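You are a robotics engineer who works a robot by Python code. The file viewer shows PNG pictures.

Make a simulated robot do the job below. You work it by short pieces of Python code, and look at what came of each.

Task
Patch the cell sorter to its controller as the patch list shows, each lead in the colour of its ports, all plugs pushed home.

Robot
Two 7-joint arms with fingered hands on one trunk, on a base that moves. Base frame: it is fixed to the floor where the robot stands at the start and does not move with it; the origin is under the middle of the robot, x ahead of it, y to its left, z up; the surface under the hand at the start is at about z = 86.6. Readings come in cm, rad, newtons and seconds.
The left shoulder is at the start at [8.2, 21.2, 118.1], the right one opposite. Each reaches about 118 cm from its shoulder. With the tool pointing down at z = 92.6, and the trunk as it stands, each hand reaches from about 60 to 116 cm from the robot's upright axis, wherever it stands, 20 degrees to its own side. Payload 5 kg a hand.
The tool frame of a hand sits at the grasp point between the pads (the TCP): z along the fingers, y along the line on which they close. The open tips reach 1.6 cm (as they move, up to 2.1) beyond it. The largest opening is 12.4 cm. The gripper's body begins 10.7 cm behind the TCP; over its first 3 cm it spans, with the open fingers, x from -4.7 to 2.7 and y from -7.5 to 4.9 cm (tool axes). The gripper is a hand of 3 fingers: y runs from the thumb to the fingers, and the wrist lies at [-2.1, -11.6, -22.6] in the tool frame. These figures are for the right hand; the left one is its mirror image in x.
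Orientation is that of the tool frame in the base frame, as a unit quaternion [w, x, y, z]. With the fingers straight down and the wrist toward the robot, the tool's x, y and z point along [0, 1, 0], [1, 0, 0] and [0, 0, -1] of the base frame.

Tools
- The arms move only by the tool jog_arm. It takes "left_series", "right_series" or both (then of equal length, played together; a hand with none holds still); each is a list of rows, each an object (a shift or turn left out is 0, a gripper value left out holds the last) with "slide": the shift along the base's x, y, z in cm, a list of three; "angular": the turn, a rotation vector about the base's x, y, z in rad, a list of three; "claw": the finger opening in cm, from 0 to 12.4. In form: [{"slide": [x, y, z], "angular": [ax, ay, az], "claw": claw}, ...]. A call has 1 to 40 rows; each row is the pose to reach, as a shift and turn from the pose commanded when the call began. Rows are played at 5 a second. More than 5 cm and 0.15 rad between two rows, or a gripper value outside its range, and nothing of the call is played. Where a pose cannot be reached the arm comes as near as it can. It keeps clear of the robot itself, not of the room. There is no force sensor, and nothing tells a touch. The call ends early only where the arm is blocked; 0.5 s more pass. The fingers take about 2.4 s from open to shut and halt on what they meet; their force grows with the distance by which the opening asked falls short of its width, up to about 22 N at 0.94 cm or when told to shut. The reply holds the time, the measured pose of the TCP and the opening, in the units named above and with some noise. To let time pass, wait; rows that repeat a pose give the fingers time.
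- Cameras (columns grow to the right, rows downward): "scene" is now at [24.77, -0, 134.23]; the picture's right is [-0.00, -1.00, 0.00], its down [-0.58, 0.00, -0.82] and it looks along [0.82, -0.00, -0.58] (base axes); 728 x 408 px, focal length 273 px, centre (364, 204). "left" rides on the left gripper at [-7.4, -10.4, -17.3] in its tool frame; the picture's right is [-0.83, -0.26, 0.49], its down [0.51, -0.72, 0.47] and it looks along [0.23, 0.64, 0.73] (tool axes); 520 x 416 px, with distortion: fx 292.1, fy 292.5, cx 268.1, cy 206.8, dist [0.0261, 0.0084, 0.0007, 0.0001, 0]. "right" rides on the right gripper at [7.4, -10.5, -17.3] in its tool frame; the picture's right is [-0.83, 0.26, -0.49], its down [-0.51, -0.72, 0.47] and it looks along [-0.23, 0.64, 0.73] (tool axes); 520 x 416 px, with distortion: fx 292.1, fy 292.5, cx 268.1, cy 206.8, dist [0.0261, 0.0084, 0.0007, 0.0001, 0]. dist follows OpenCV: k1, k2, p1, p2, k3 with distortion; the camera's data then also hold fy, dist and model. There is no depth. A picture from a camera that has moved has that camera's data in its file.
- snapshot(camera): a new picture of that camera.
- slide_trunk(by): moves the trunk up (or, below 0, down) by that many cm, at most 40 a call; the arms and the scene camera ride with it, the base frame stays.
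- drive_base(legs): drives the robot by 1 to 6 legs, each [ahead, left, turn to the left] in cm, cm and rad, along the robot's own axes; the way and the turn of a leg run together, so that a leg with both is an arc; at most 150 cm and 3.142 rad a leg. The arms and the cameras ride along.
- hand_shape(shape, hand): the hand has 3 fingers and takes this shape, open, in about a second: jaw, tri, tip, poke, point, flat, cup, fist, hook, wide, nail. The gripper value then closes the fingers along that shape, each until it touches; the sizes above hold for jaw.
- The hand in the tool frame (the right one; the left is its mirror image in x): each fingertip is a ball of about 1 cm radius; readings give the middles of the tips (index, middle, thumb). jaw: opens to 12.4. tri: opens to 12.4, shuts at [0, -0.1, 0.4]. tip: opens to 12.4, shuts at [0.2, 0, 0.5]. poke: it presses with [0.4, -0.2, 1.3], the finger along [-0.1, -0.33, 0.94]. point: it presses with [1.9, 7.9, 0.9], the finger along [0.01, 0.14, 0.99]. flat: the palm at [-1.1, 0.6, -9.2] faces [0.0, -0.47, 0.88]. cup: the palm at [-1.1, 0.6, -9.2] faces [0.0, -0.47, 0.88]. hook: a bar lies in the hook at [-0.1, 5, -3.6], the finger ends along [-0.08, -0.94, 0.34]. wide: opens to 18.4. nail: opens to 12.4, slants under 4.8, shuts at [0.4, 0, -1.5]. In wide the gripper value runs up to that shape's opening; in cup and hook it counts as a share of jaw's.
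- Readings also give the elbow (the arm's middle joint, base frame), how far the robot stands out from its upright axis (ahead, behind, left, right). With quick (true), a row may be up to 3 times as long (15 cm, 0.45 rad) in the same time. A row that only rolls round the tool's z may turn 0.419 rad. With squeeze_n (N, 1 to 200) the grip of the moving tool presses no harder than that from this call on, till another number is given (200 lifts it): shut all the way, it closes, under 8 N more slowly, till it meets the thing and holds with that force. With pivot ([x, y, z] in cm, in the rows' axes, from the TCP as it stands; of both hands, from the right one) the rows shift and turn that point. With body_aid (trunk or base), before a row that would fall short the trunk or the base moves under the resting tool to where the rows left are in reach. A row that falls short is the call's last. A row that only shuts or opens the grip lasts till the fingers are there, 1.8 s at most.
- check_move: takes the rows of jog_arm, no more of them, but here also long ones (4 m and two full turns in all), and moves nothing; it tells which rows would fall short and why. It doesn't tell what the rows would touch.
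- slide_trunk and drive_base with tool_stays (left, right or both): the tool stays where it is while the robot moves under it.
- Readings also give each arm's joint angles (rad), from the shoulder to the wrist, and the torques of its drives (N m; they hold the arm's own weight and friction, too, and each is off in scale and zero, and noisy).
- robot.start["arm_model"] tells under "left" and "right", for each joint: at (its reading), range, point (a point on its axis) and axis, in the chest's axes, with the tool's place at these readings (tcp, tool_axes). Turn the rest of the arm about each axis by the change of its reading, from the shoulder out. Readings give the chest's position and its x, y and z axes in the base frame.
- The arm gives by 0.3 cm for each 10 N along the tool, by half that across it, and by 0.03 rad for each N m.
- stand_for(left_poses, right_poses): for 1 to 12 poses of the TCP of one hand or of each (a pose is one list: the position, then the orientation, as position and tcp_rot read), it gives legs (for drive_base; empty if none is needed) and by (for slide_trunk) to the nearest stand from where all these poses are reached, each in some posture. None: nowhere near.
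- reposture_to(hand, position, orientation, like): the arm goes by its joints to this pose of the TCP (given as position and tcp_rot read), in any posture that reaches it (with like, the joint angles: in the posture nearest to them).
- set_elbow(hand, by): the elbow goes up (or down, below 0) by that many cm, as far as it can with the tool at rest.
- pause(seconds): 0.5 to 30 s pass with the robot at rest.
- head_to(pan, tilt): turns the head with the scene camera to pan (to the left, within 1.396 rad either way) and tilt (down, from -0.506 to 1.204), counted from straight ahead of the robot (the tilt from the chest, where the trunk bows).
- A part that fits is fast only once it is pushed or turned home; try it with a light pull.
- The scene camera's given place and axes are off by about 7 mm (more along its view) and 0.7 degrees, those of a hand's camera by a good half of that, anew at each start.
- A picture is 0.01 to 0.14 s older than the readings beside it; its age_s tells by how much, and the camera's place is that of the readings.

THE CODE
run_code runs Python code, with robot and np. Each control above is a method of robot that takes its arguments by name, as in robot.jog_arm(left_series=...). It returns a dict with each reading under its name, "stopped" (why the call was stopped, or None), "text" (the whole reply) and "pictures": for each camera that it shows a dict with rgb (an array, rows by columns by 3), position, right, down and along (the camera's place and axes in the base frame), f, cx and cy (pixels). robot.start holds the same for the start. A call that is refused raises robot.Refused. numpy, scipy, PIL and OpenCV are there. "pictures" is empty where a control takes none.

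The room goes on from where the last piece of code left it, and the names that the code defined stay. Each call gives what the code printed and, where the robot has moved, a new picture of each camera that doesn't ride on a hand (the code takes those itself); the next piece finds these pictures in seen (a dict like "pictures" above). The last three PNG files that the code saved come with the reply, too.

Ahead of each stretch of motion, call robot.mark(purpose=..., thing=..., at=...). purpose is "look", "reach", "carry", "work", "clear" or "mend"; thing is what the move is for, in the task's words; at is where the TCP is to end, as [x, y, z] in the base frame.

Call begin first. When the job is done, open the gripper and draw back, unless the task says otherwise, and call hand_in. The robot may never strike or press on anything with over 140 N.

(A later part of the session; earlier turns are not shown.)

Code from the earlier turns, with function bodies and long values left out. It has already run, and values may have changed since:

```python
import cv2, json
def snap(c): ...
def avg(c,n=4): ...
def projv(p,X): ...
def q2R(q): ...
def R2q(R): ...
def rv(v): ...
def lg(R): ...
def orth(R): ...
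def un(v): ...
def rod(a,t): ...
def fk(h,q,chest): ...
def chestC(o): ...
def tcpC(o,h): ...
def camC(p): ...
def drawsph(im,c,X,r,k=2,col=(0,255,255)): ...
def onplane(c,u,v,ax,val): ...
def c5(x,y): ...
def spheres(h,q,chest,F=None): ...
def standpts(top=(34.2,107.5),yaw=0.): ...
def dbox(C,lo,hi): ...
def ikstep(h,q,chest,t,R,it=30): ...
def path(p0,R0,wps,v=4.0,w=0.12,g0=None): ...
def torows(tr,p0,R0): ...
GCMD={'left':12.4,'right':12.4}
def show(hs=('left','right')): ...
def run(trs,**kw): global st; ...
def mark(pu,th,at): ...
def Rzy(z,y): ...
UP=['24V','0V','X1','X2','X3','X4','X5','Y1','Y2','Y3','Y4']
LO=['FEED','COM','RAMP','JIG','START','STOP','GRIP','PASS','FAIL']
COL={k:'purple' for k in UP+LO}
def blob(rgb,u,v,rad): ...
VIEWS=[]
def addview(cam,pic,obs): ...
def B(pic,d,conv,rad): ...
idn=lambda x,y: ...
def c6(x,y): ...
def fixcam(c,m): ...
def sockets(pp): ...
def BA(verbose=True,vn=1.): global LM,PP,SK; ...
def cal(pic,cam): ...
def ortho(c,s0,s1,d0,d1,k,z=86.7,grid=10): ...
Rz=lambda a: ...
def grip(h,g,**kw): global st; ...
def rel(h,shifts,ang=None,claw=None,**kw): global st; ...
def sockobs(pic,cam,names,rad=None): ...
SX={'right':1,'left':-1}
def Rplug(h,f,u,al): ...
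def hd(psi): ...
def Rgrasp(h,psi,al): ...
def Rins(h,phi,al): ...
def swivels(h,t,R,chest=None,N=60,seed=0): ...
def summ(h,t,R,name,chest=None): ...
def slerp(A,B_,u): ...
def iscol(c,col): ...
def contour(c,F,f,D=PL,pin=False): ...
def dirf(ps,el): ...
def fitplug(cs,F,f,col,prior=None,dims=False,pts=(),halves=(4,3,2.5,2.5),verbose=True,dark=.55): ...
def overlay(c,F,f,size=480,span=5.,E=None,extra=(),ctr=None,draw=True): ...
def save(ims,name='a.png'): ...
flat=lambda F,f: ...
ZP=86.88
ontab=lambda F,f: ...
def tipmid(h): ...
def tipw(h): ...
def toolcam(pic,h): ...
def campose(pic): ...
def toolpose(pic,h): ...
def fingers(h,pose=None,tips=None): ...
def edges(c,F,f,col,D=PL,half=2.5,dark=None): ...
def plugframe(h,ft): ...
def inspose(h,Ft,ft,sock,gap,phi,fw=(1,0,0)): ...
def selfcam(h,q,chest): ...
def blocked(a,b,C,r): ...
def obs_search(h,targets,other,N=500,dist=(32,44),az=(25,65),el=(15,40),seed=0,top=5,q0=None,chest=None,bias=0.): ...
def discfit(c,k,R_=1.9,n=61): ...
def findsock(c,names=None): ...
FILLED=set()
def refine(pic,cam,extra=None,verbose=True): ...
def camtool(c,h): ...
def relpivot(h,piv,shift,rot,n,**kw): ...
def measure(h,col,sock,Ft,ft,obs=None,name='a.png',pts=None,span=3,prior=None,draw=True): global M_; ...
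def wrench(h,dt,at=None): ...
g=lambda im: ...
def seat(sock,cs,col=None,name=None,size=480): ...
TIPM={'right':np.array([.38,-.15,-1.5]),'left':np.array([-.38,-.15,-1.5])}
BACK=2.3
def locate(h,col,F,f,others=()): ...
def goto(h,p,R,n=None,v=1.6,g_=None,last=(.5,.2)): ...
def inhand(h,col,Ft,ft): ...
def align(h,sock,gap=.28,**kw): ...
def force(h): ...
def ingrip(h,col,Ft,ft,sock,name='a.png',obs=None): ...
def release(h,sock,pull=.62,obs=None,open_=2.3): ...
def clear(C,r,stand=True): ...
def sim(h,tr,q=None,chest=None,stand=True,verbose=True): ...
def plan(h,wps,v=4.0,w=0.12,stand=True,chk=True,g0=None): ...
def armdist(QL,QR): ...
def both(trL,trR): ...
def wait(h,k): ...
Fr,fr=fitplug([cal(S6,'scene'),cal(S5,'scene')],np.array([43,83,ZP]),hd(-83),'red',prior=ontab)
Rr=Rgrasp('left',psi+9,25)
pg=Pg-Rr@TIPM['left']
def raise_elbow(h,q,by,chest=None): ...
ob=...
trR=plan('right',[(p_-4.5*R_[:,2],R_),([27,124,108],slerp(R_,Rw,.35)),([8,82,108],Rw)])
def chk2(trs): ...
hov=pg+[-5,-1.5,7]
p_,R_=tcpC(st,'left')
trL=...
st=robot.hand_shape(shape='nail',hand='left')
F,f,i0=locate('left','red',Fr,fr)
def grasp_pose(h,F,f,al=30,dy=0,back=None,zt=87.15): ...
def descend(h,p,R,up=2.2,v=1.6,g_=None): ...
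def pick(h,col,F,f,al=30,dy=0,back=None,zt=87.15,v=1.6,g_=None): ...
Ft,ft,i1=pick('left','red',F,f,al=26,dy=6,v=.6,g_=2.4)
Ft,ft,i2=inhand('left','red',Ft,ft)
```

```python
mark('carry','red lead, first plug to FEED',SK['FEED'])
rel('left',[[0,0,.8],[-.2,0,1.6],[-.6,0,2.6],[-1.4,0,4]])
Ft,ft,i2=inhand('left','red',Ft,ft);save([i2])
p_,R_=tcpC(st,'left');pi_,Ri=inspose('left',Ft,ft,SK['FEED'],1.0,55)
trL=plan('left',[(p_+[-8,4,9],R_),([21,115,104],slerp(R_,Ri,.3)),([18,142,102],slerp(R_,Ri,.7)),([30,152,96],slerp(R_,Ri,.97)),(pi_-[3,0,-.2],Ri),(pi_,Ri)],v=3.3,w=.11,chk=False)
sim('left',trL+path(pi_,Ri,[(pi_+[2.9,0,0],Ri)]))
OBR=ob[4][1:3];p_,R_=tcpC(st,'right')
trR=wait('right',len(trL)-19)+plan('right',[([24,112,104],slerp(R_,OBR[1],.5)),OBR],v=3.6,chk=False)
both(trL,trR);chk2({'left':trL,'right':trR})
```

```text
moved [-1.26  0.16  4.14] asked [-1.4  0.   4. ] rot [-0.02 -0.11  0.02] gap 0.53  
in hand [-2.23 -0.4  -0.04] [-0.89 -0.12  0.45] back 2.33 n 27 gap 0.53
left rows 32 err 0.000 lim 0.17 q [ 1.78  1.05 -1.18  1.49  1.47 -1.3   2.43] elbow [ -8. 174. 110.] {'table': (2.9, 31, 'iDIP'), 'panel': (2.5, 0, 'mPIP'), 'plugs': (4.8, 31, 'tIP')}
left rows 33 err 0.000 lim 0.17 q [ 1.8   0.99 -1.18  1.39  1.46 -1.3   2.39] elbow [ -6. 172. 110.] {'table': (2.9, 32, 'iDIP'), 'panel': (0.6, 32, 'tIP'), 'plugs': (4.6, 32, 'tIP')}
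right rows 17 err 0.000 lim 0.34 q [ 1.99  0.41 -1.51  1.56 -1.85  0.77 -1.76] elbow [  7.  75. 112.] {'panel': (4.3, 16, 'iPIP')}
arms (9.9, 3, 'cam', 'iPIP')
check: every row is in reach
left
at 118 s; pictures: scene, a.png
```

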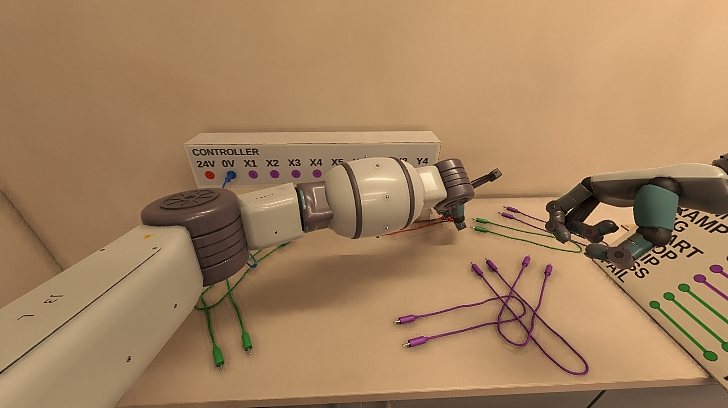

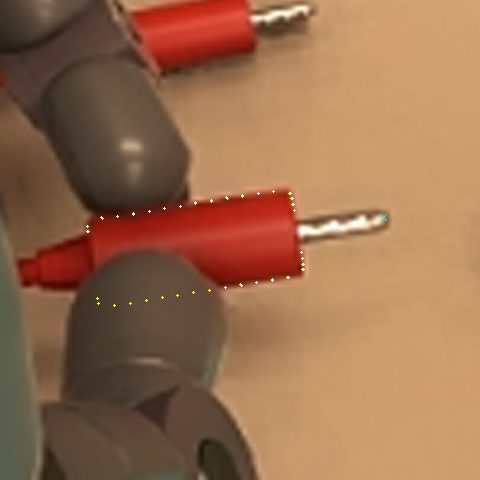

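```python
mark('carry','red lead, first plug to FEED',pi_)
run({'left':trL,'right':trR},squeeze_n=10)
Ft,ft,i2=inhand('left','red',Ft,ft)
Ft,ft=measure('left','red','FEED',Ft,ft,obs=['right','scene'])
save([c['rgb'] for c in M_['cs'][:2]],'b.png')
```

```text
left miss [ 0.01 -0.01 -0.32] rot [ 0.11  0.04 -0.25]
right miss [-0.04  0.21  0.07] rot [-0.54  0.07 -0.08]
left p [ 43.44 150.11  91.49] z [ 0.44 -0.7  -0.56] x [-0.89 -0.42 -0.18] gap 0.28 q [ 1.78  1.05 -1.18  1.5   1.46 -1.29  2.43] elb [ -8.61 174.07 110.59]
right p [ 36.46 131.25  95.57] z [-0.21  0.65 -0.73] x [0.03 0.75 0.66] gap 2.37 q [ 2.02  0.41 -1.54  1.56 -1.84  0.76 -1.75] elb [  7.25  75.55 113.56]
in hand [-2.44 -0.4  -0.3 ] [-0.94 -0.12  0.31] back 2.34 n 19 gap 0.28
left no sockets
F [ 45.39 150.99  92.35] psi 6.1 el 3.1 sd [0.01 0.02 0.03] [0.73 0.99] n [19, 20, 9] off [-0.06  0.42 -0.05] rms 1.25 
socks [0, 7, 6] TIP [-1.06  0.25 -0.13] in tool [-2.46 -0.36 -0.19] [-0.94 -0.1   0.34] off tips [-0.26 -0.02  0.73] gap 0.28
at 125 s; pictures: scene, a.png, b.png
```

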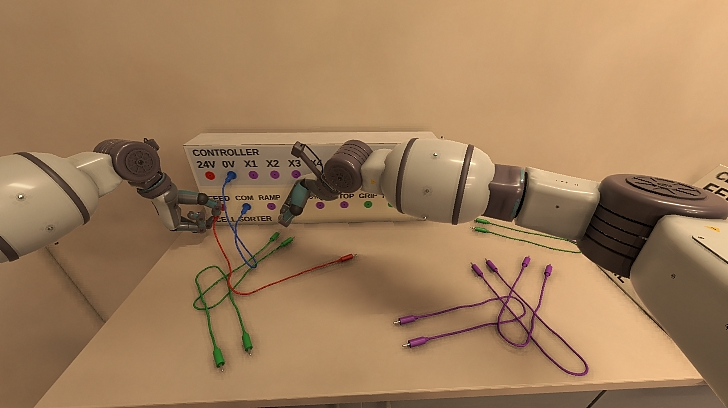

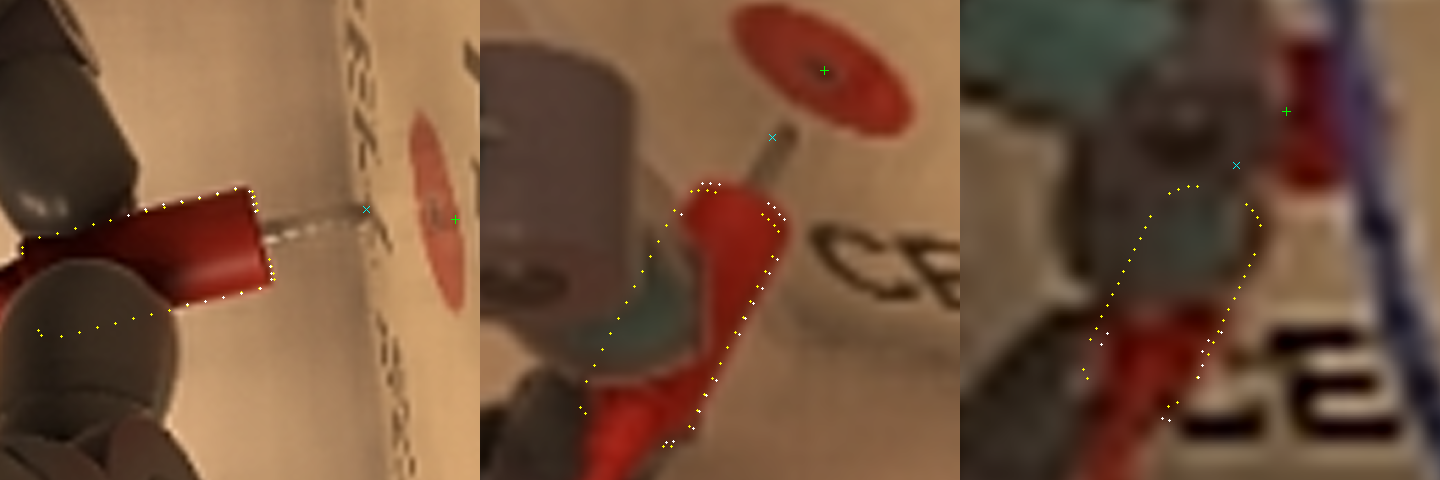

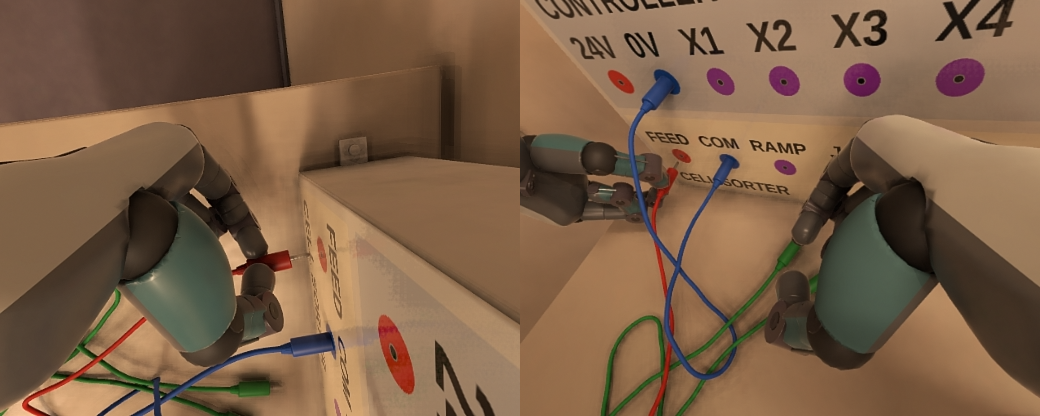

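```python
def discfit(c,k,R_=1.9,n=61,it=7):
    g_=np.linspace(-R_,R_,n);A,B_=np.meshgrid(g_,g_);ctr=SK[k].copy();rr=np.hypot(A,B_);H,W_=c['rgb'].shape[:2];img=c['rgb'].astype(np.float32)
    v=un(c['position']-ctr)
    if -v[0]<.07:return None
    uv=projv(c,ctr)
    if not np.isfinite(uv).all() or uv.min()<4 or uv[0]>W_-5 or uv[1]>H-5 or np.linalg.norm(uv-[c['cx'],c['cy']])>1.5*c['f']:return None
    def samp(ctr):
        uv=projv(c,ctr+A[...,None]*[0,1,0]+B_[...,None]*[0,0,1])
        if not np.isfinite(uv).all():return None
        m=rr<1.5
        if uv[m].min()<1 or uv[m][:,0].max()>W_-2 or uv[m][:,1].max()>H-2:return None
        return cv2.remap(img,uv[...,0].astype(np.float32),uv[...,1].astype(np.float32),cv2.INTER_LINEAR,borderMode=cv2.BORDER_REPLICATE).astype(float)
    best=None
    for sh in([0] if -v[0]>.4 else[0,.7,-.7,1.4,-1.4]):
        c0=SK[k]+sh*un(v*[0,1,1]);P=samp(c0)
        if P is None:continue
        bg=np.median(P[(rr>1.5)&(rr<1.8)],0);b=un(bg);Ch=P-(P@b)[...,None]*b;sc=np.linalg.norm(Ch[(rr>.4)&(rr<1.1)].mean(0))
        if best is None or sc>best[0]:best=(sc,c0)
    if best is None:return None
    ctr=best[1]
    for _ in range(it):
        P=samp(ctr)
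        if P is None:return None
        bg=np.median(P[(rr>1.5)&(rr<1.8)],0);fg=np.median(P[(rr>.5)&(rr<.9)],0);b=un(bg);gd=fg-(fg@b)*b
        if np.linalg.norm(gd)<8:return None
        a=np.clip(((P@gd)/(gd@gd)-.25)/.5,0,1)*(rr<1.8);a[rr<.75]=1
        ctr=ctr+np.array([0,(a*A).sum(),(a*B_).sum()])/a.sum()
    area=a.sum()*(g_[1]-g_[0])**2;cxx=(a*A*A).sum()/a.sum();cyy=(a*B_*B_).sum()/a.sum();cxy=(a*A*B_).sum()/a.sum()
    return projv(c,ctr),np.sqrt(area/np.pi),np.hypot(cxx-cyy,2*cxy)/(cxx+cyy),ctr-SK[k],-v[0]
def findsock(c,names=None,verbose=False):
    ob_={}
    for s_ in names or UP+LO:
        if s_ in FILLED:continue
        r_=discfit(c,s_)
        if not r_:continue
        k=max(1,.9/r_[4]) if r_[4]<.4 else 1;ok=abs(r_[1]-1.205)<.035*k and r_[2]<.035*k and np.linalg.norm(r_[3])<max(.9,.35/r_[4])
        if verbose:print(s_,r_[0],'r %.2f ecc %.3f'%r_[1:3],r_[3],'%.2f'%r_[4],ok)
        if ok:ob_[s_]=r_[0]
    return ob_
pic=avg('left');findsock(cal(pic,'left'),verbose=True)
addview('left',pic,findsock(cal(pic,'left')));pic=avg('right');addview('right',pic,findsock(cal(pic,'right')));pic=avg('scene');addview('scene',pic,findsock(cal(pic,'scene')))
for V in VIEWS:V['loose']=2
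BA()
Ft,ft=measure('left','red','FEED',Ft,ft)
```

```text
24V [393.8  351.84] r 1.28 ecc 0.005 [ 0.   -0.33 -0.59] 0.35 True
FEED [321.41 254.18] r 1.28 ecc 0.020 [ 0.   -0.35 -1.03] 0.21 True
cost 29.14463153605356 410
scene [ 0.16  0.53 -0.41] [-0.16  0.59 -0.12] +- [0.16 0.2  0.16] [0.14 0.12 0.09]
left [ 0.19 -0.21 -0.17] [-0.1   0.11 -0.35] +- [0.07 0.08 0.12] [0.12 0.1  0.1 ]
right [ 0.09  0.15 -0.01] [ 0.12 -0.13 -0.03] +- [0.06 0.06 0.11] [0.09 0.08 0.11]
PP [47.759, 122.882, 0.003, 102.568, 92.552, 5.702, 7.006, 0.0] [0.06 0.05 0.   0.09 0.09 0.01 0.01 0.01]
scene rms 0.30 [-0.01  0.01 -0.  ] [-0.01 -0.02  0.03] {}
scene rms 0.26 [ 0.    0.02 -0.01] [ 0.01 -0.01 -0.01] {}
left rms 0.13 [ 0.   -0.    0.03] [-0.01 -0.01  0.03] {}
left rms 0.19 [-0.01 -0.01  0.05] [-0.03 -0.01 -0.04] {}
right rms 0.31 [ 0.02  0.01 -0.01] [-0.02  0.05 -0.  ] {}
right rms 0.22 [-0.   -0.01  0.03] [-0.1  -0.03  0.06] {}
scene rms 0.32 [-0.03 -0.02  0.07] [ 0.    0.03 -0.07] {}
scene rms 0.04 [ 0.02  0.   -0.02] [-0.01  0.02  0.02] {}
right rms 0.07 [-0.04  0.01  0.02] [ 0.03 -0.07 -0.08] {}
left rms 0.04 [0.04 0.01 0.02] [-0.08  0.03 -0.05] {}
left rms 0.09 [-0.04 -0.02 -0.06] [ 0.05  0.01 -0.02] {}
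right rms 0.03 [ 0.02 -0.01 -0.04] [ 0.06  0.04 -0.05] {}
left rms 0.03 [ 0.03  0.   -0.06] [ 0.04  0.02 -0.  ] {}
right rms 0.08 [0.   0.01 0.01] [ 0.06 -0.02  0.07] {}
scene rms 0.06 [ 0.02  0.   -0.04] [0.   0.02 0.01] {}
F [ 45.43 150.89  92.35] psi 5.2 el 1.9 sd [0.01 0.01 0.02] [0.65 0.88] n [19, 23] off [ 0.2  -0.07] rms 0.41 
socks [2, 7] TIP [-0.92  0.1  -0.16] in tool [-2.41 -0.39 -0.08] [-0.93 -0.09  0.36] off tips [-0.22 -0.07  0.8 ] gap 0.28
at 125 s; pictures: a.png
```

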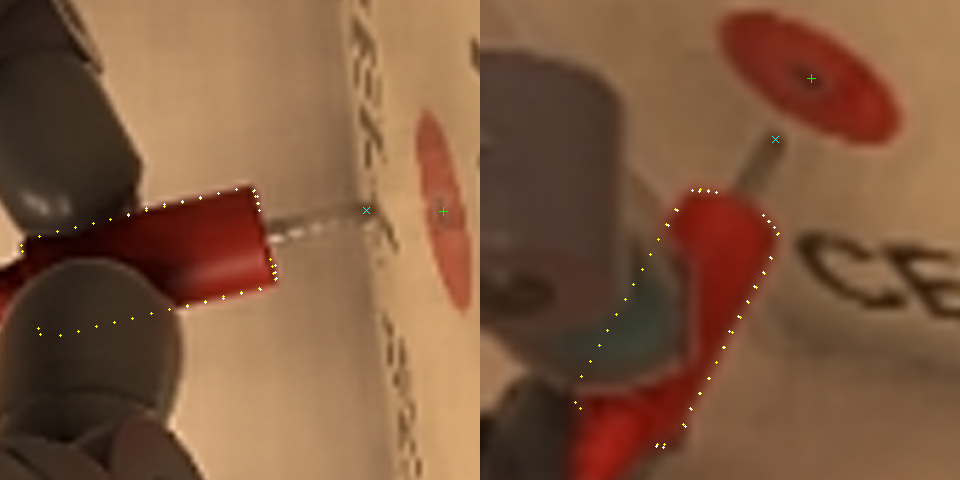

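```python
def align(h,sock,gap=.28,frac=1.,**kw):
    rot=np.cross(M_['fw'],[1,0,0])*frac;sh=SK[sock]-[gap,0,0]-M_['tip'];n_=max(2,int(np.ceil(np.linalg.norm(rot)/.04)),int(np.ceil(np.linalg.norm(sh)/.5)))
    relpivot(h,M_['tip'],sh,rot,n_,**kw)
mark('work','red plug into FEED',tcpC(st,'left')[0]+[2.3,0,0])
align('left','FEED',frac=.7,squeeze_n=20)
Ft,ft=measure('left','red','FEED',Ft,ft);t0=np.array(st['left_joint torques'])
```

```text
moved [ 0.62 -0.15  0.35] asked [0.57 0.11 0.23] rot [ 0.05  1.21 -3.44] gap 0.24  
F [ 46.14 150.76  92.73] psi 2.2 el 0.5 sd [0.01 0.01 0.02] [0.67 0.86] n [19, 24] off [0.21 0.02] rms 0.42 
socks [2, 7] TIP [-0.2  -0.09  0.19] in tool [-2.42 -0.39 -0.09] [-0.93 -0.08  0.36] off tips [-0.23 -0.02  0.71] gap 0.24
at 126 s; pictures: scene, a.png
```

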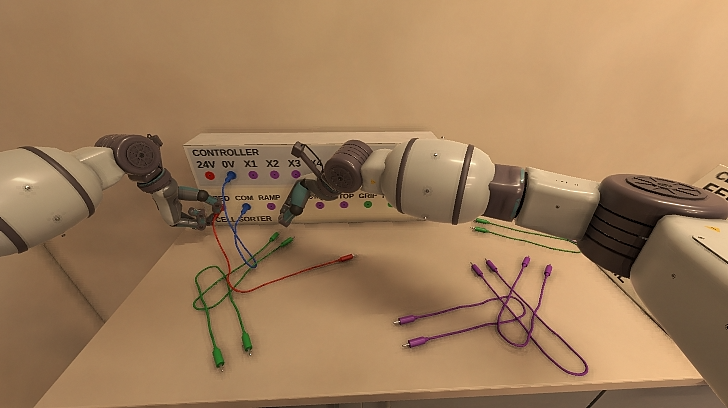

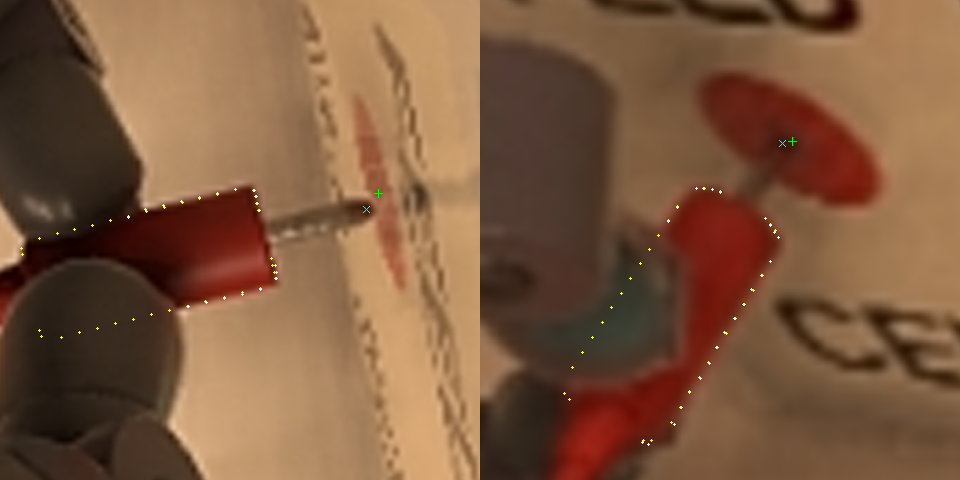

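```python
rel('left',[[0,.11,-.17]])
Ft,ft=measure('left','red','FEED',Ft,ft);t0=np.array(st['left_joint torques'])
```

```text
moved [-0.17  0.14 -0.13] asked [ 0.    0.11 -0.17] rot [0. 0. 0.] gap 0.24  
F [ 46.11 150.9   92.55] psi 2.8 el 1.1 sd [0.01 0.01 0.02] [0.66 0.86] n [19, 24] off [ 0.19 -0.11] rms 0.41 
socks [2, 7] TIP [-0.24  0.06  0.02] in tool [-2.44 -0.42 -0.15] [-0.93 -0.08  0.35] off tips [-0.25 -0.04  0.68] gap 0.24
at 126 s; pictures: scene, a.png
```

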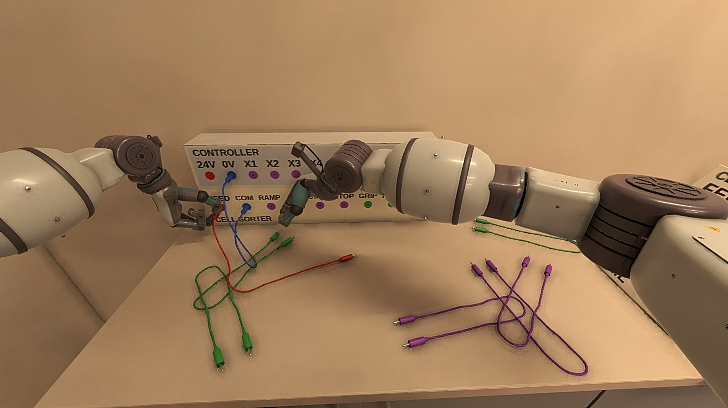

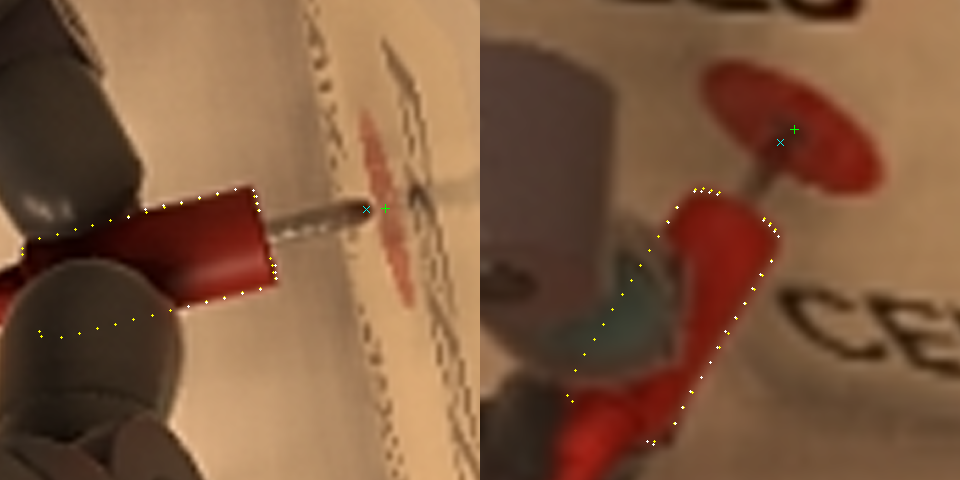

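```python
def push(h,col,sock,Ft,ft,obs=None,k=.7,extra=0.,side=.14):
    d1=(SK[sock]-M_['tip'])[0]+.8;lat=(SK[sock]-M_['tip'])*[0,1,1]*k
    rel(h,[lat+[d1*u,0,0] for u in(.15,.42,.72,1)]);F1=force(h)
    Ft,ft=ingrip(h,col,Ft,ft,sock,'a.png',obs)
    gap=-ingrip.face[0]
    if gap>1.1 or F1[0]>10: print('NOT ENTERED?');return Ft,ft
    d2=gap+.85+extra;rel(h,[[d2*u,-SX[h]*side*u*u,0] for u in(.27,.54,.8,1)]);force(h)
    return ingrip(h,col,Ft-.4*ft,ft,sock,'b.png',obs)
def ingrip(h,col,Ft,ft,sock,name='a.png',obs=None):
    obs=[{'right':'left','left':'right'}[h]] if obs is None else obs
    cs=[refine(avg(k,3),k,verbose=False) for k in[h]+obs];pose=camtool(cs[0],h)
    for c in cs:c['occ']=fingers(h,pose)
    F0,f0=pose[0]+pose[1]@Ft,pose[1]@ft;F0[0]=min(F0[0],SK[sock][0])
    Fw,fw=fitplug(cs,F0,f0,col,prior=lambda F,f:np.r_[(F-F0)/.3,(f-f0)/.08],halves=(3.5,3,2.5,2.5),verbose=False)
    Ft2,ft2=(Fw-pose[0])@pose[1],fw@pose[1];ingrip.face=Fw-SK[sock]
    print('face',Fw-SK[sock],'dir',fw[1:]*57.3,'back %.2f'%((Ft2-TIPM[h])@ft2),'n',[len(e_) for e_ in fitplug.E],'gap',st[h+'_finger_gap'])
    save([g(overlay(c,Fw,fw,span=3,extra=[SK[sock]],ctr=Fw-fw*1,E=E,size=400)) for c,E in zip(cs,fitplug.E)],name);return Ft2,ft2
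Ft,ft=push('left','red','FEED',Ft,ft)
```

```text
moved [1.01 0.09 0.05] asked [ 1.04 -0.04 -0.01] rot [ 0.06 -0.08  0.05] gap 0.25  
force [ 3.56 -0.5  -0.14] j7 0.04
face [-0.64 -0.03  0.03] dir [0.83 0.13] back 2.39 n [18, 16] gap 0.25
moved [1.53 0.16 0.16] asked [1.49 0.14 0.  ] rot [-0.02 -0.22 -0.07] gap 0.26  
force [ 7.07 -0.48 -1.59] j7 0.13
left no sockets
face [ 0.38 -0.1   0.01] dir [-2.81  1.75] back 1.93 n [1, 19] gap 0.26
at 129 s; pictures: scene, a.png, b.png
```

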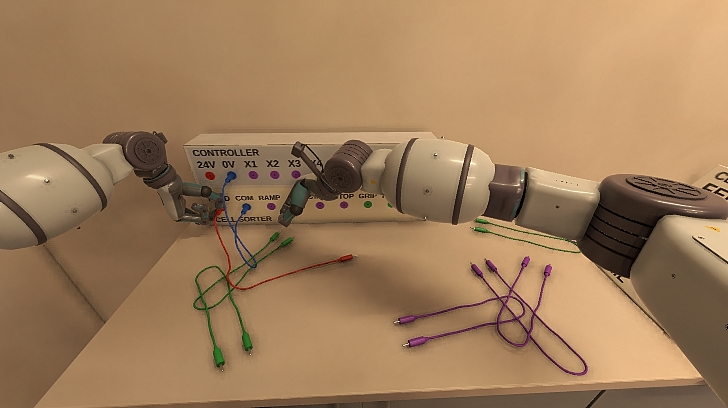

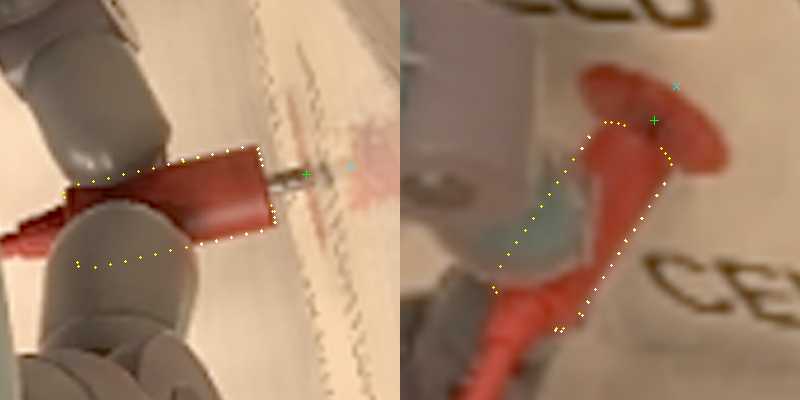

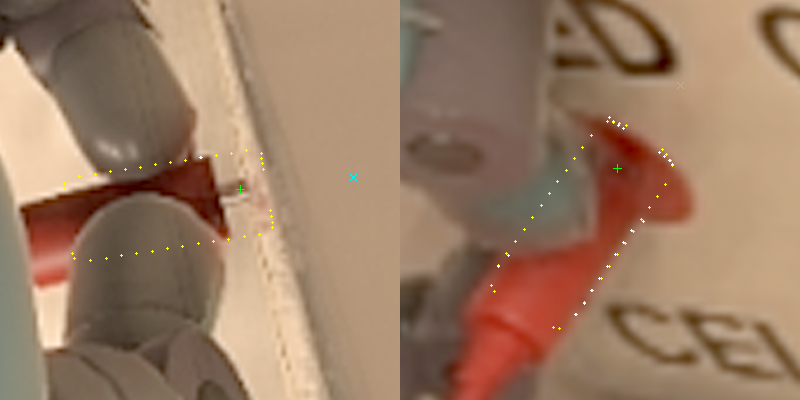

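```python
def shoulder(h,sock,obs=None,relieve=.25):
    col=COL[sock];global t0
    mark('work',col+' plug in '+sock+', press home',tcpC(st,h)[0]-[1,0,0])
    rel(h,[[-relieve,0,0]]);grip(h,2.0)
    c=refine(avg(h,2),h,verbose=False);p0,R0=camtool(c,h);tm=p0+R0@(TIPM[h]+[0,0,.12])
    d=SK[sock]-[3.75,0,0]-tm;print('regrip shift',d)
    rel(h,[d*[.4,0,0],d*[.8,.5,.5],d],claw=[2.0,2.0,1.6]);grip(h,0,squeeze_n=20);t0=np.array(st[h+'_joint torques'])
    rel(h,[[x,-SX[h]*.1*x*x,0] for x in(.3,.6,.9,1.1)]);force(h)
    obs=[{'right':'left','left':'right'}[h]] if obs is None else obs
    cs=[refine(avg(k,3),k,verbose=False) for k in[h]+obs]
    save([g(overlay(c,SK[sock],np.array([1.,0,0]),span=3,extra=[SK[sock]],ctr=SK[sock]-[1.5,0,0],size=400)) for c in cs],'a.png')
shoulder('left','FEED')
```

```text
moved [-0.02 -0.03 -0.02] asked [-0.25  0.    0.  ] rot [ 0.06 -0.08  0.05] gap 0.26  
gap 2.13 [[-0.49, 2.07, -1.44], [1.33, -0.46, -5.78], [-0.25, -2.2, -1.59]] None
left no sockets
regrip shift [-2.24 -0.33 -0.26]
moved [-2.08 -0.37 -0.29] asked [-2.24 -0.33 -0.26] rot [0. 0. 0.] gap 1.72  
gap 0.34 [[-0.69, 0.84, -1.63], [1.31, -0.47, -6.36], [-0.27, -1.3, -1.67]] None
moved [ 0.35  0.3  -0.1 ] asked [1.1  0.12 0.  ] rot [0.16 0.01 0.32] gap 0.13  
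force [18.58  2.02  1.19] j7 -0.21
left no sockets
at 134 s; pictures: scene, a.png
```

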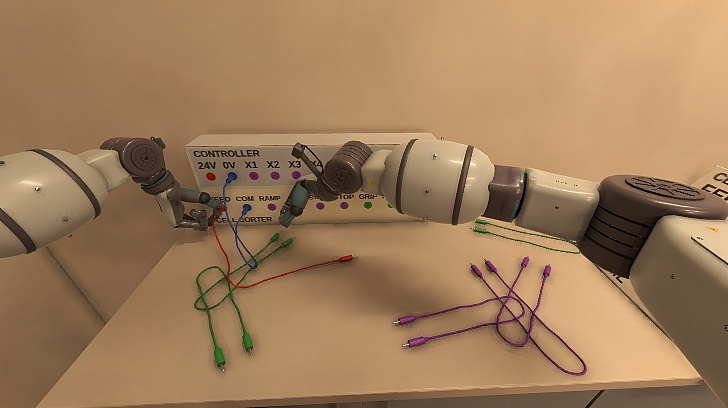

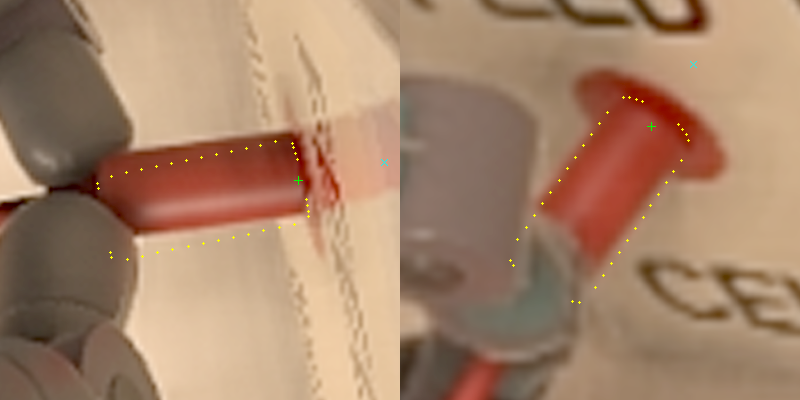

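```python
def release(h,sock,pull=.62,obs=None,open_=2.2,side=.06):
    rel(h,[[-pull*.55,side*.5*SX[h],0],[-pull,side*SX[h],0]]);force(h)
    mark('clear',COL[sock]+' plug in '+sock,tcpC(st,h)[0]-5*tcpC(st,h)[1][:,2]);FILLED.add(sock);grip(h,open_)
    obs=[{'right':'left','left':'right'}[h]] if obs is None else obs
    cs=[refine(avg(k,3),k,verbose=False) for k in[h]+obs];pose=camtool(cs[0],h)
    for c in cs:c['occ']=fingers(h,pose)
    return seat(sock,cs,size=400)
ims=release('left','FEED',pull=.8,side=.15)
cS=cal(avg('scene'),'scene');P1=onplane(cS,347,258,2,ZP);print(P1)
F,f=fitplug([cS],P1+1.5*hd(-75),hd(-75),'red',prior=ontab,halves=(5,4,3,2.5));save(ims+[overlay(cS,F,f,span=8,size=400)])
```

```text
moved [-0.04 -0.07  0.04] asked [-0.8  -0.15  0.  ] rot [ 0.12  0.03 -0.1 ] gap 0.12  
force [-0.42 -0.31  0.92] j7 -0.15
gap 2.25 [[-0.54, 2.2, -1.37], [1.24, -0.52, -5.73], [-0.32, -2.16, -1.69]] None
FEED gap -0.03 rear edge pts 3
[ 31.42 115.    86.88]
F [ 31.92 113.84  86.88] psi -74.1 el -0.0 sd [0.06 0.04 0.02] [2.02 0.57] n [32] off [-0.22] rms 0.51
at 136 s; pictures: scene, a.png
```

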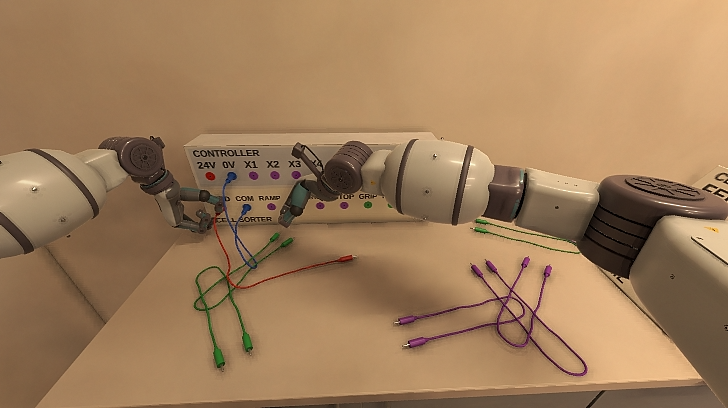

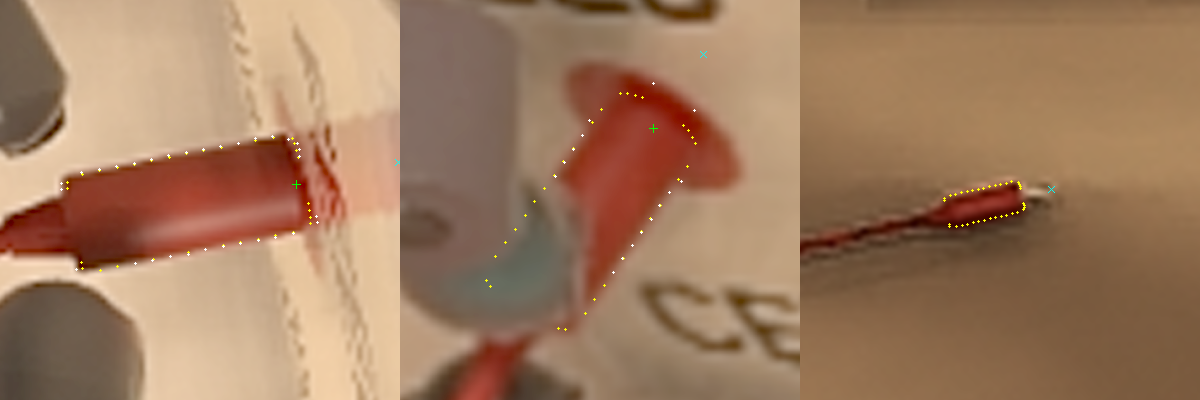

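```python
def hover_pose(h,F,f,al=32,dy=0,up=6.5,side=2.8):
    p,R=grasp_pose(h,F,f,al,dy);return p+[0,0,up]-side*R[:,1],R
hov,Rr=hover_pose('left',F,f)
p_,R_=tcpC(st,'left')
trL=plan('left',[(p_-4.5*R_[:,2],R_),([29,156,101],slerp(R_,Rr,.35)),([20,138,102],slerp(R_,Rr,.8)),(hov+[-2,4,2],Rr),(hov,Rr,2.4)],chk=False)
p_,R_=tcpC(st,'right')
trR=plan('right',[([30,112,102],R_),([22,92,104],R_)],v=3.5,chk=False)
both(trL,trR);chk2({'left':trL,'right':trR})
```

```text
left rows 19 err 0.000 lim 0.17 q [ 1.72  0.81 -1.3   2.12  0.64 -1.23  1.85] elbow [ -1. 166. 106.] {'table': (3.6, 0, 'iDIP'), 'panel': (3.0, 0, 'tIP'), 'plugs': (2.6, 0, 'mDIP')}
right rows 13 err 0.000 lim 0.52 q [ 2.03  1.24 -1.41  2.   -1.34  0.87 -2.3 ] elbow [-20.  48. 117.] {'panel': (4.8, 0, 'iPIP')}
arms (19.8, 0, 'tIP', 'iDIP')
check: every row is in reach
left
at 136 s; pictures: scene
```

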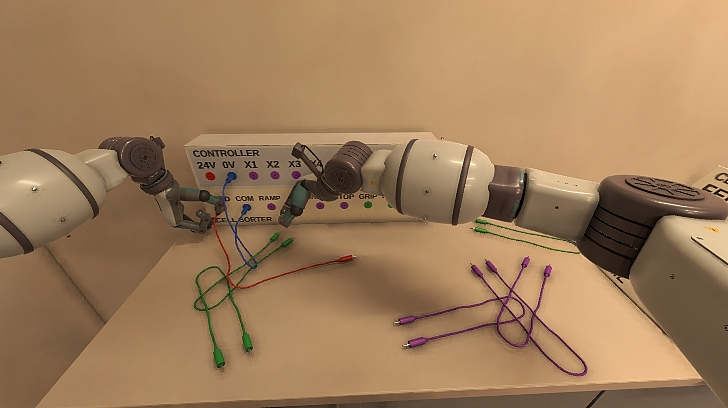

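```python
trR=plan('right',[([28,104,101],R_)],v=3,chk=False);both(trL,trR)
mark('reach','red lead, second plug',F-2.3*f)
run({'left':trL,'right':trR})
F,f,i0=locate('left','red',F,f)
def pick(h,col,F,f,al=32,dy=0,back=None,zt=87.15,v=1.6,g_=None):
    p,R=grasp_pose(h,F,f,al,dy,back,zt);descend(h,p,R,v=v,g_=g_)
    pose=toolpose(snap(h),h);print('tips off',pose[0]-p,st[h+'_fingertips'])
    grip(h,0,squeeze_n=6)
    if st[h+'_finger_gap']>.95:grip(h,0,squeeze_n=7)
    c=cal(avg(h,3),h);pose=camtool(c,h);c['occ']=fingers(h,pose)
    F,f=fitplug([c],F,un(f+.5*(hd(np.degrees(np.arctan2(f[1],f[0]))+dy+5*SX[h])-f)),col,prior=ontab,halves=(6,5,4,3,2.5));Ft,ft=(F-pose[0])@pose[1],f@pose[1];print('in tool',Ft,ft,'back %.2f'%((Ft-TIPM[h])@ft))
    return Ft,ft,overlay(c,F,f,E=fitplug.E[0],span=3.5,size=480)
if len(fitplug.E[0])>15:
    Ft,ft,i1=pick('left','red',F,f);save([i0,i1])
else: save([i0])
```

```text
right rows 10 err 0.000 lim 0.60 q [ 2.03  0.98 -1.48  1.91 -1.55  0.8  -2.07] elbow [ -9.  54. 116.] {'panel': (4.8, 0, 'iPIP')}
arms (13.2, 18, 'cam', 'tIP')
left miss [-0.04  0.07  0.15] rot [0.12 0.11 0.07]
right miss [ 0.08 -0.07 -0.03] rot [-0.01  0.23 -0.3 ]
left p [ 28.83 114.95  92.33] z [ 0.14 -0.51 -0.85] x [-0.23  0.82 -0.53] gap 2.45 q [ 1.74  0.81 -1.3   2.12  0.65 -1.24  1.85] elb [ -1.1  165.91 106.08]
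right p [ 28.08 103.93 100.97] z [-0.21  0.65 -0.73] x [0.04 0.75 0.66] gap 2.37 q [ 2.04  0.98 -1.47  1.91 -1.55  0.81 -2.06] elb [ -9.14  54.41 115.91]
F [ 32.   113.78  86.88] psi -71.9 el -0.0 sd [0.02 0.01 0.02] [0.68 0.56] n [23] off [-0.] rms 0.26 
left rows 3 err 0.000 lim 0.48 q [ 1.66  0.79 -1.34  2.02  0.54 -1.15  1.87] elbow [ -2. 165. 103.] {'table': (0.6, 2, 'tIP')}
moved [ 2.82  0.59 -6.72] asked [ 2.84  0.72 -6.66] rot [-0.37 -0.28  1.91] gap 2.44  
tips off [ 0.03 -0.13 -0.02] [[-0.54, 2.2, -1.37], [1.24, -0.52, -5.73], [-0.31, -2.27, -1.7]]
gap 0.64 [[-0.59, 1.12, -1.4], [1.22, -0.44, -6.56], [-0.33, -1.69, -1.7]] None
F [ 31.58 113.64  86.88] psi -77.4 el 0.0 sd [0.02 0.01 0.02] [0.54 0.55] n [26] off [-0.12] rms 0.29 
in tool [-2.09 -0.55 -0.12] [-0.84 -0.09  0.53] back 2.21
at 144 s; pictures: scene, a.png
```

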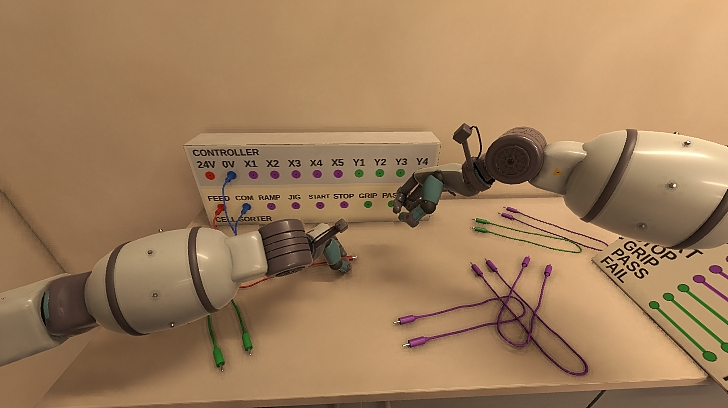

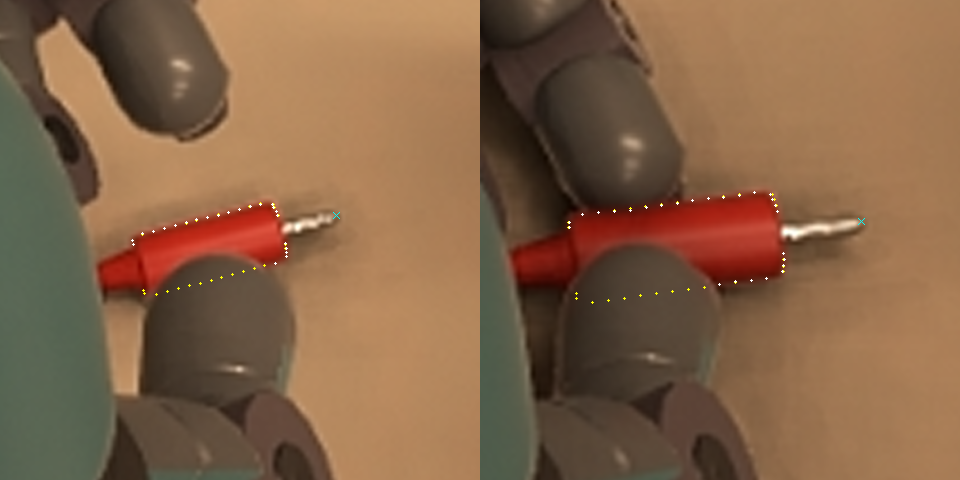

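```python
def lift(h,col,Ft,ft,dx=(0,0)):
    rel(h,[[0,0,.8],[0,0,1.6],[dx[0]*.3,dx[1]*.3,2.6],[dx[0],dx[1],4]]);return inhand(h,col,Ft,ft)
mark('carry','red lead, second plug to 24V',SK['24V'])
Ft,ft,i2=lift('left','red',Ft,ft)
p_,R_=tcpC(st,'left');pi_,Ri=inspose('left',Ft,ft,SK['24V'],1.0,55)
trL=plan('left',[(p_+[-4,5,8],slerp(R_,Ri,.1)),([22,141,104],slerp(R_,Ri,.6)),([31,152,103],slerp(R_,Ri,.97)),(pi_-[3,0,-.1],Ri),(pi_,Ri)],v=3.3,w=.11,chk=False)
sim('left',trL+path(pi_,Ri,[(pi_+[3.2,0,0],Ri)]))
trR=wait('right',len(trL)-12)+plan('right',[OBR],v=3.2,chk=False)
both(trL,trR);chk2({'left':trL,'right':trR})
```

```text
moved [-0.1  -0.08  3.96] asked [0 0 4] rot [0. 0. 0.] gap 0.63  
in hand [-2.07 -0.53 -0.09] [-0.85 -0.08  0.52] back 2.20 n 26 gap 0.63
left rows 20 err 0.000 lim 0.23 q [ 1.8   1.06 -1.03  1.54  1.42 -1.4   2.49] elbow [ -9. 174. 112.] {'table': (5.8, 0, 'mDIP'), 'panel': (3.7, 19, 'tIP'), 'plugs': (4.6, 19, 'tIP')}
left rows 21 err 0.000 lim 0.23 q [ 1.83  0.99 -1.04  1.44  1.41 -1.41  2.45] elbow [ -6. 172. 112.] {'table': (5.8, 0, 'mDIP'), 'panel': (0.5, 20, 'tIP'), 'plugs': (4.3, 20, 'tIP')}
right rows 10 err 0.000 lim 0.61 q [ 2.01  0.41 -1.54  1.56 -1.83  0.75 -1.75] elbow [  7.  75. 113.] {'panel': (4.3, 9, 'iPIP')}
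arms (12.8, 0, 'cam', 'tIP')
check: every row is in reach
left
at 145 s; pictures: scene
```

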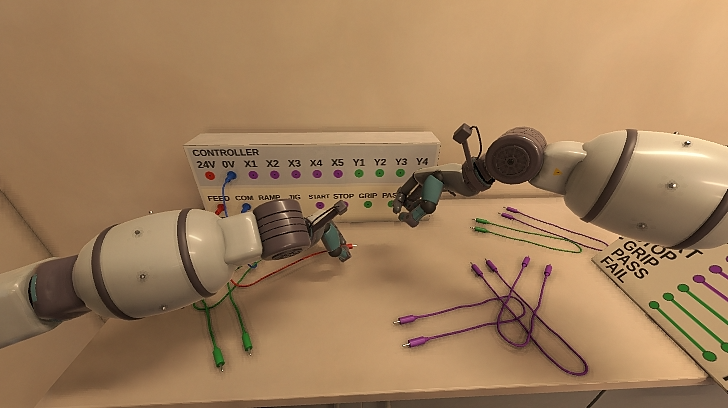

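```python
mark('carry','red lead, second plug to 24V',pi_)
run({'left':trL,'right':trR},squeeze_n=7)
Ft,ft,i2=inhand('left','red',Ft,ft)
Ft,ft=measure('left','red','24V',Ft,ft)
```

```text
left miss [ 0.27 -0.1  -0.28] rot [ 0.18  0.19 -0.21]
right miss [ 0.07 -0.13 -0.12] rot [ 0.14 -0.19 -0.19]
left p [ 43.85 150.57 101.32] z [ 0.51 -0.68 -0.53] x [-0.85 -0.46 -0.24] gap 0.33 q [ 1.81  1.05 -1.04  1.54  1.42 -1.41  2.49] elb [ -8.55 174.43 111.67]
right p [ 36.57 130.9   95.38] z [-0.2   0.66 -0.72] x [0.03 0.74 0.67] gap 2.37 q [ 2.01  0.42 -1.54  1.57 -1.84  0.75 -1.75] elb [  6.98  75.18 113.4 ]
in hand [-2.14 -0.54 -0.11] [-0.89 -0.09  0.45] back 2.23 n 16 gap 0.33
F [ 45.57 151.33 102.37] psi 4.4 el 5.9 sd [0.01 0.01 0.01] [0.83 0.59] n [16, 26] off [ 0.13 -0.08] rms 0.53 
socks [1, 5] TIP [-0.78  0.04 -0.06] in tool [-2.11 -0.44  0.1 ] [-0.91 -0.12  0.4 ] off tips [0.   0.07 0.85] gap 0.33
at 150 s; pictures: scene, a.png
```

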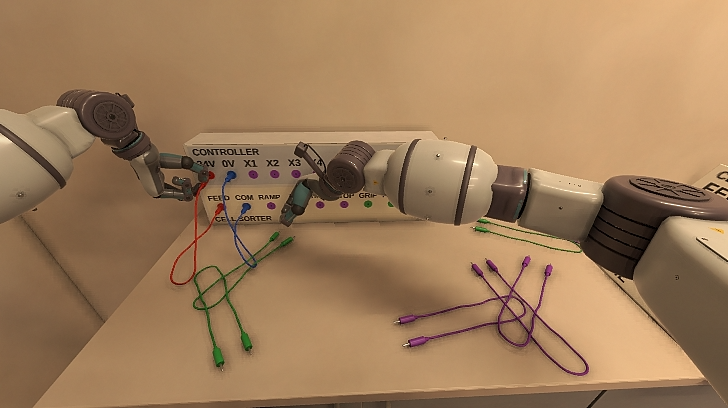

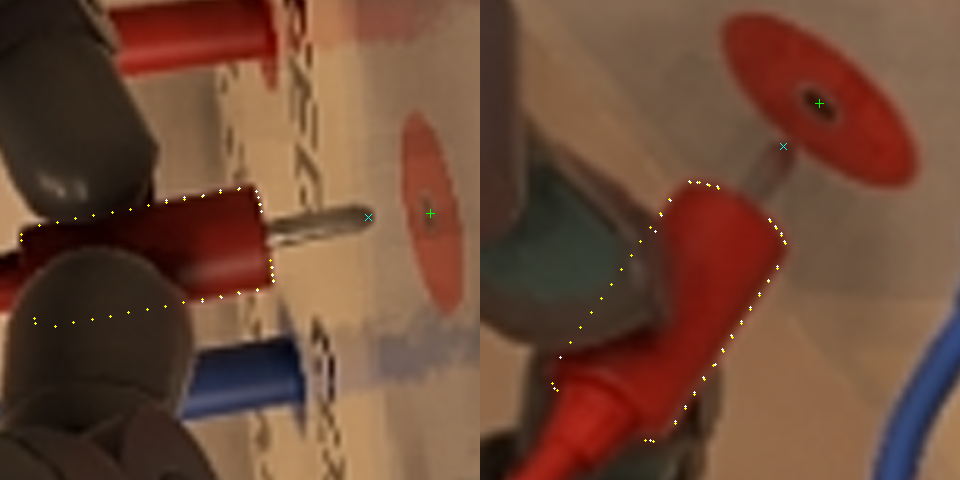

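```python
mark('work','red plug into 24V',tcpC(st,'left')[0]+[2.1,0,0])
align('left','24V',gap=.33,frac=.75,squeeze_n=20)
Ft,ft=measure('left','red','24V',Ft,ft);t0=np.array(st['left_joint torques'])
```

```text
moved [0.1  0.22 0.42] asked [0.33 0.14 0.3 ] rot [-0.33  4.41 -2.9 ] gap 0.17  
F [ 45.9  151.44 102.46] psi 2.7 el -1.7 sd [0.01 0.01 0.01] [0.76 0.52] n [16, 28] off [ 0.14 -0.06] rms 0.37 
socks [1, 5] TIP [-0.45  0.11 -0.15] in tool [-2.1  -0.33  0.11] [-0.91 -0.07  0.42] off tips [0.01 0.08 0.84] gap 0.17
at 151 s; pictures: scene, a.png
```

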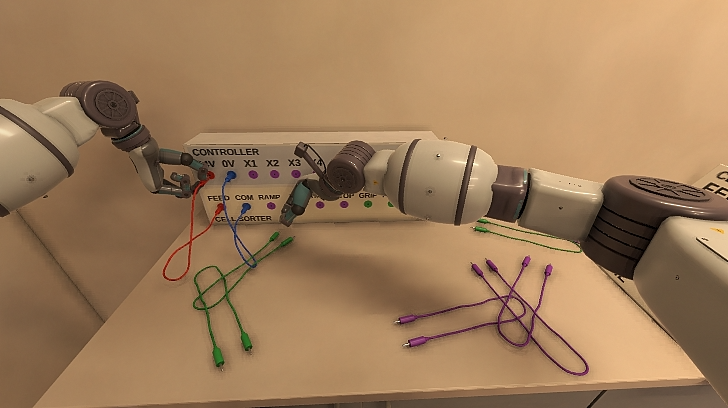

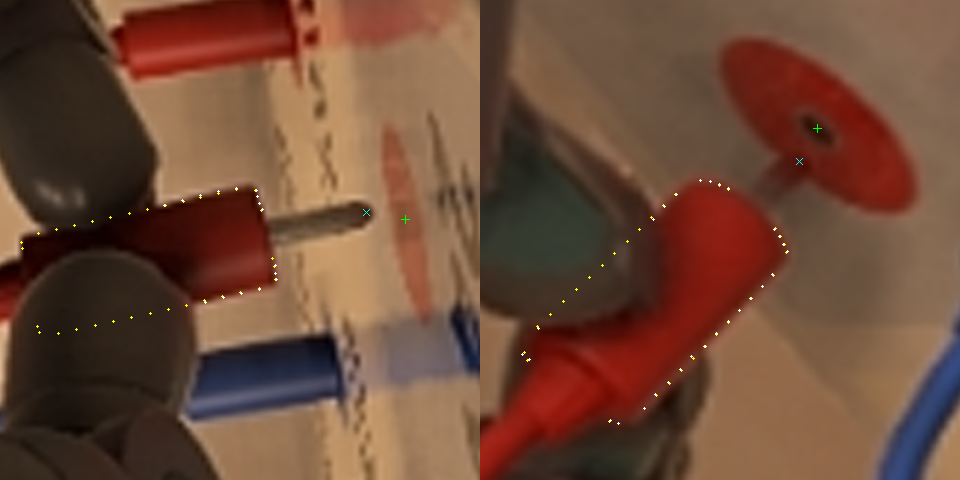

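```python
def enter(h,col,sock,Ft,ft,obs=None,k=.85,depth=.95):
    gp=(SK[sock]-M_['tip'])[0];d1=gp+depth;lat=(SK[sock]-M_['tip'])*[0,1,1]*k
    rel(h,[lat+[x,0,0] for x in(max(0,gp-.3),gp,gp+depth*.4,gp+depth*.75,d1)]);F1=force(h)
    Ft,ft=ingrip(h,col,Ft,ft,sock,'b.png',obs);return Ft,ft,(-ingrip.face[0]<.85 and F1[0]<11)
Ft,ft,ok=enter('left','red','24V',Ft,ft)
if ok: shoulder('left','24V',relieve=.15)
```

```text
moved [1.27 0.06 0.2 ] asked [ 1.4  -0.09  0.13] rot [ 0.04 -0.03 -0.1 ] gap 0.17  
force [ 5.62 -0.37  1.62] j7 -0.03
face [-0.61  0.01  0.03] dir [-0.58 -1.48] back 2.18 n [12, 19] gap 0.17
moved [ 0.08 -0.13  0.05] asked [-0.15  0.    0.  ] rot [ 0.06 -0.08  0.05] gap 0.12  
gap 2.17 [[-0.56, 2.14, -1.46], [1.3, -0.46, -5.83], [-0.28, -2.1, -1.61]] None
regrip shift [-0.99 -0.4  -0.41]
moved [-0.93 -0.5  -0.3 ] asked [-0.99 -0.4  -0.41] rot [ 0.03 -0.14 -0.5 ] gap 1.73  
gap 0.51 [[-0.56, 1.16, -1.49], [1.26, -0.5, -6.5], [-0.19, -1.48, -1.73]] None
moved [ 0.78  0.16 -0.05] asked [1.1  0.12 0.  ] rot [ 0.12  0.03 -0.1 ] gap 0.47  
force [12.12  1.08 -1.29] j7 0.01
at 159 s; pictures: scene, b.png, a.png
```

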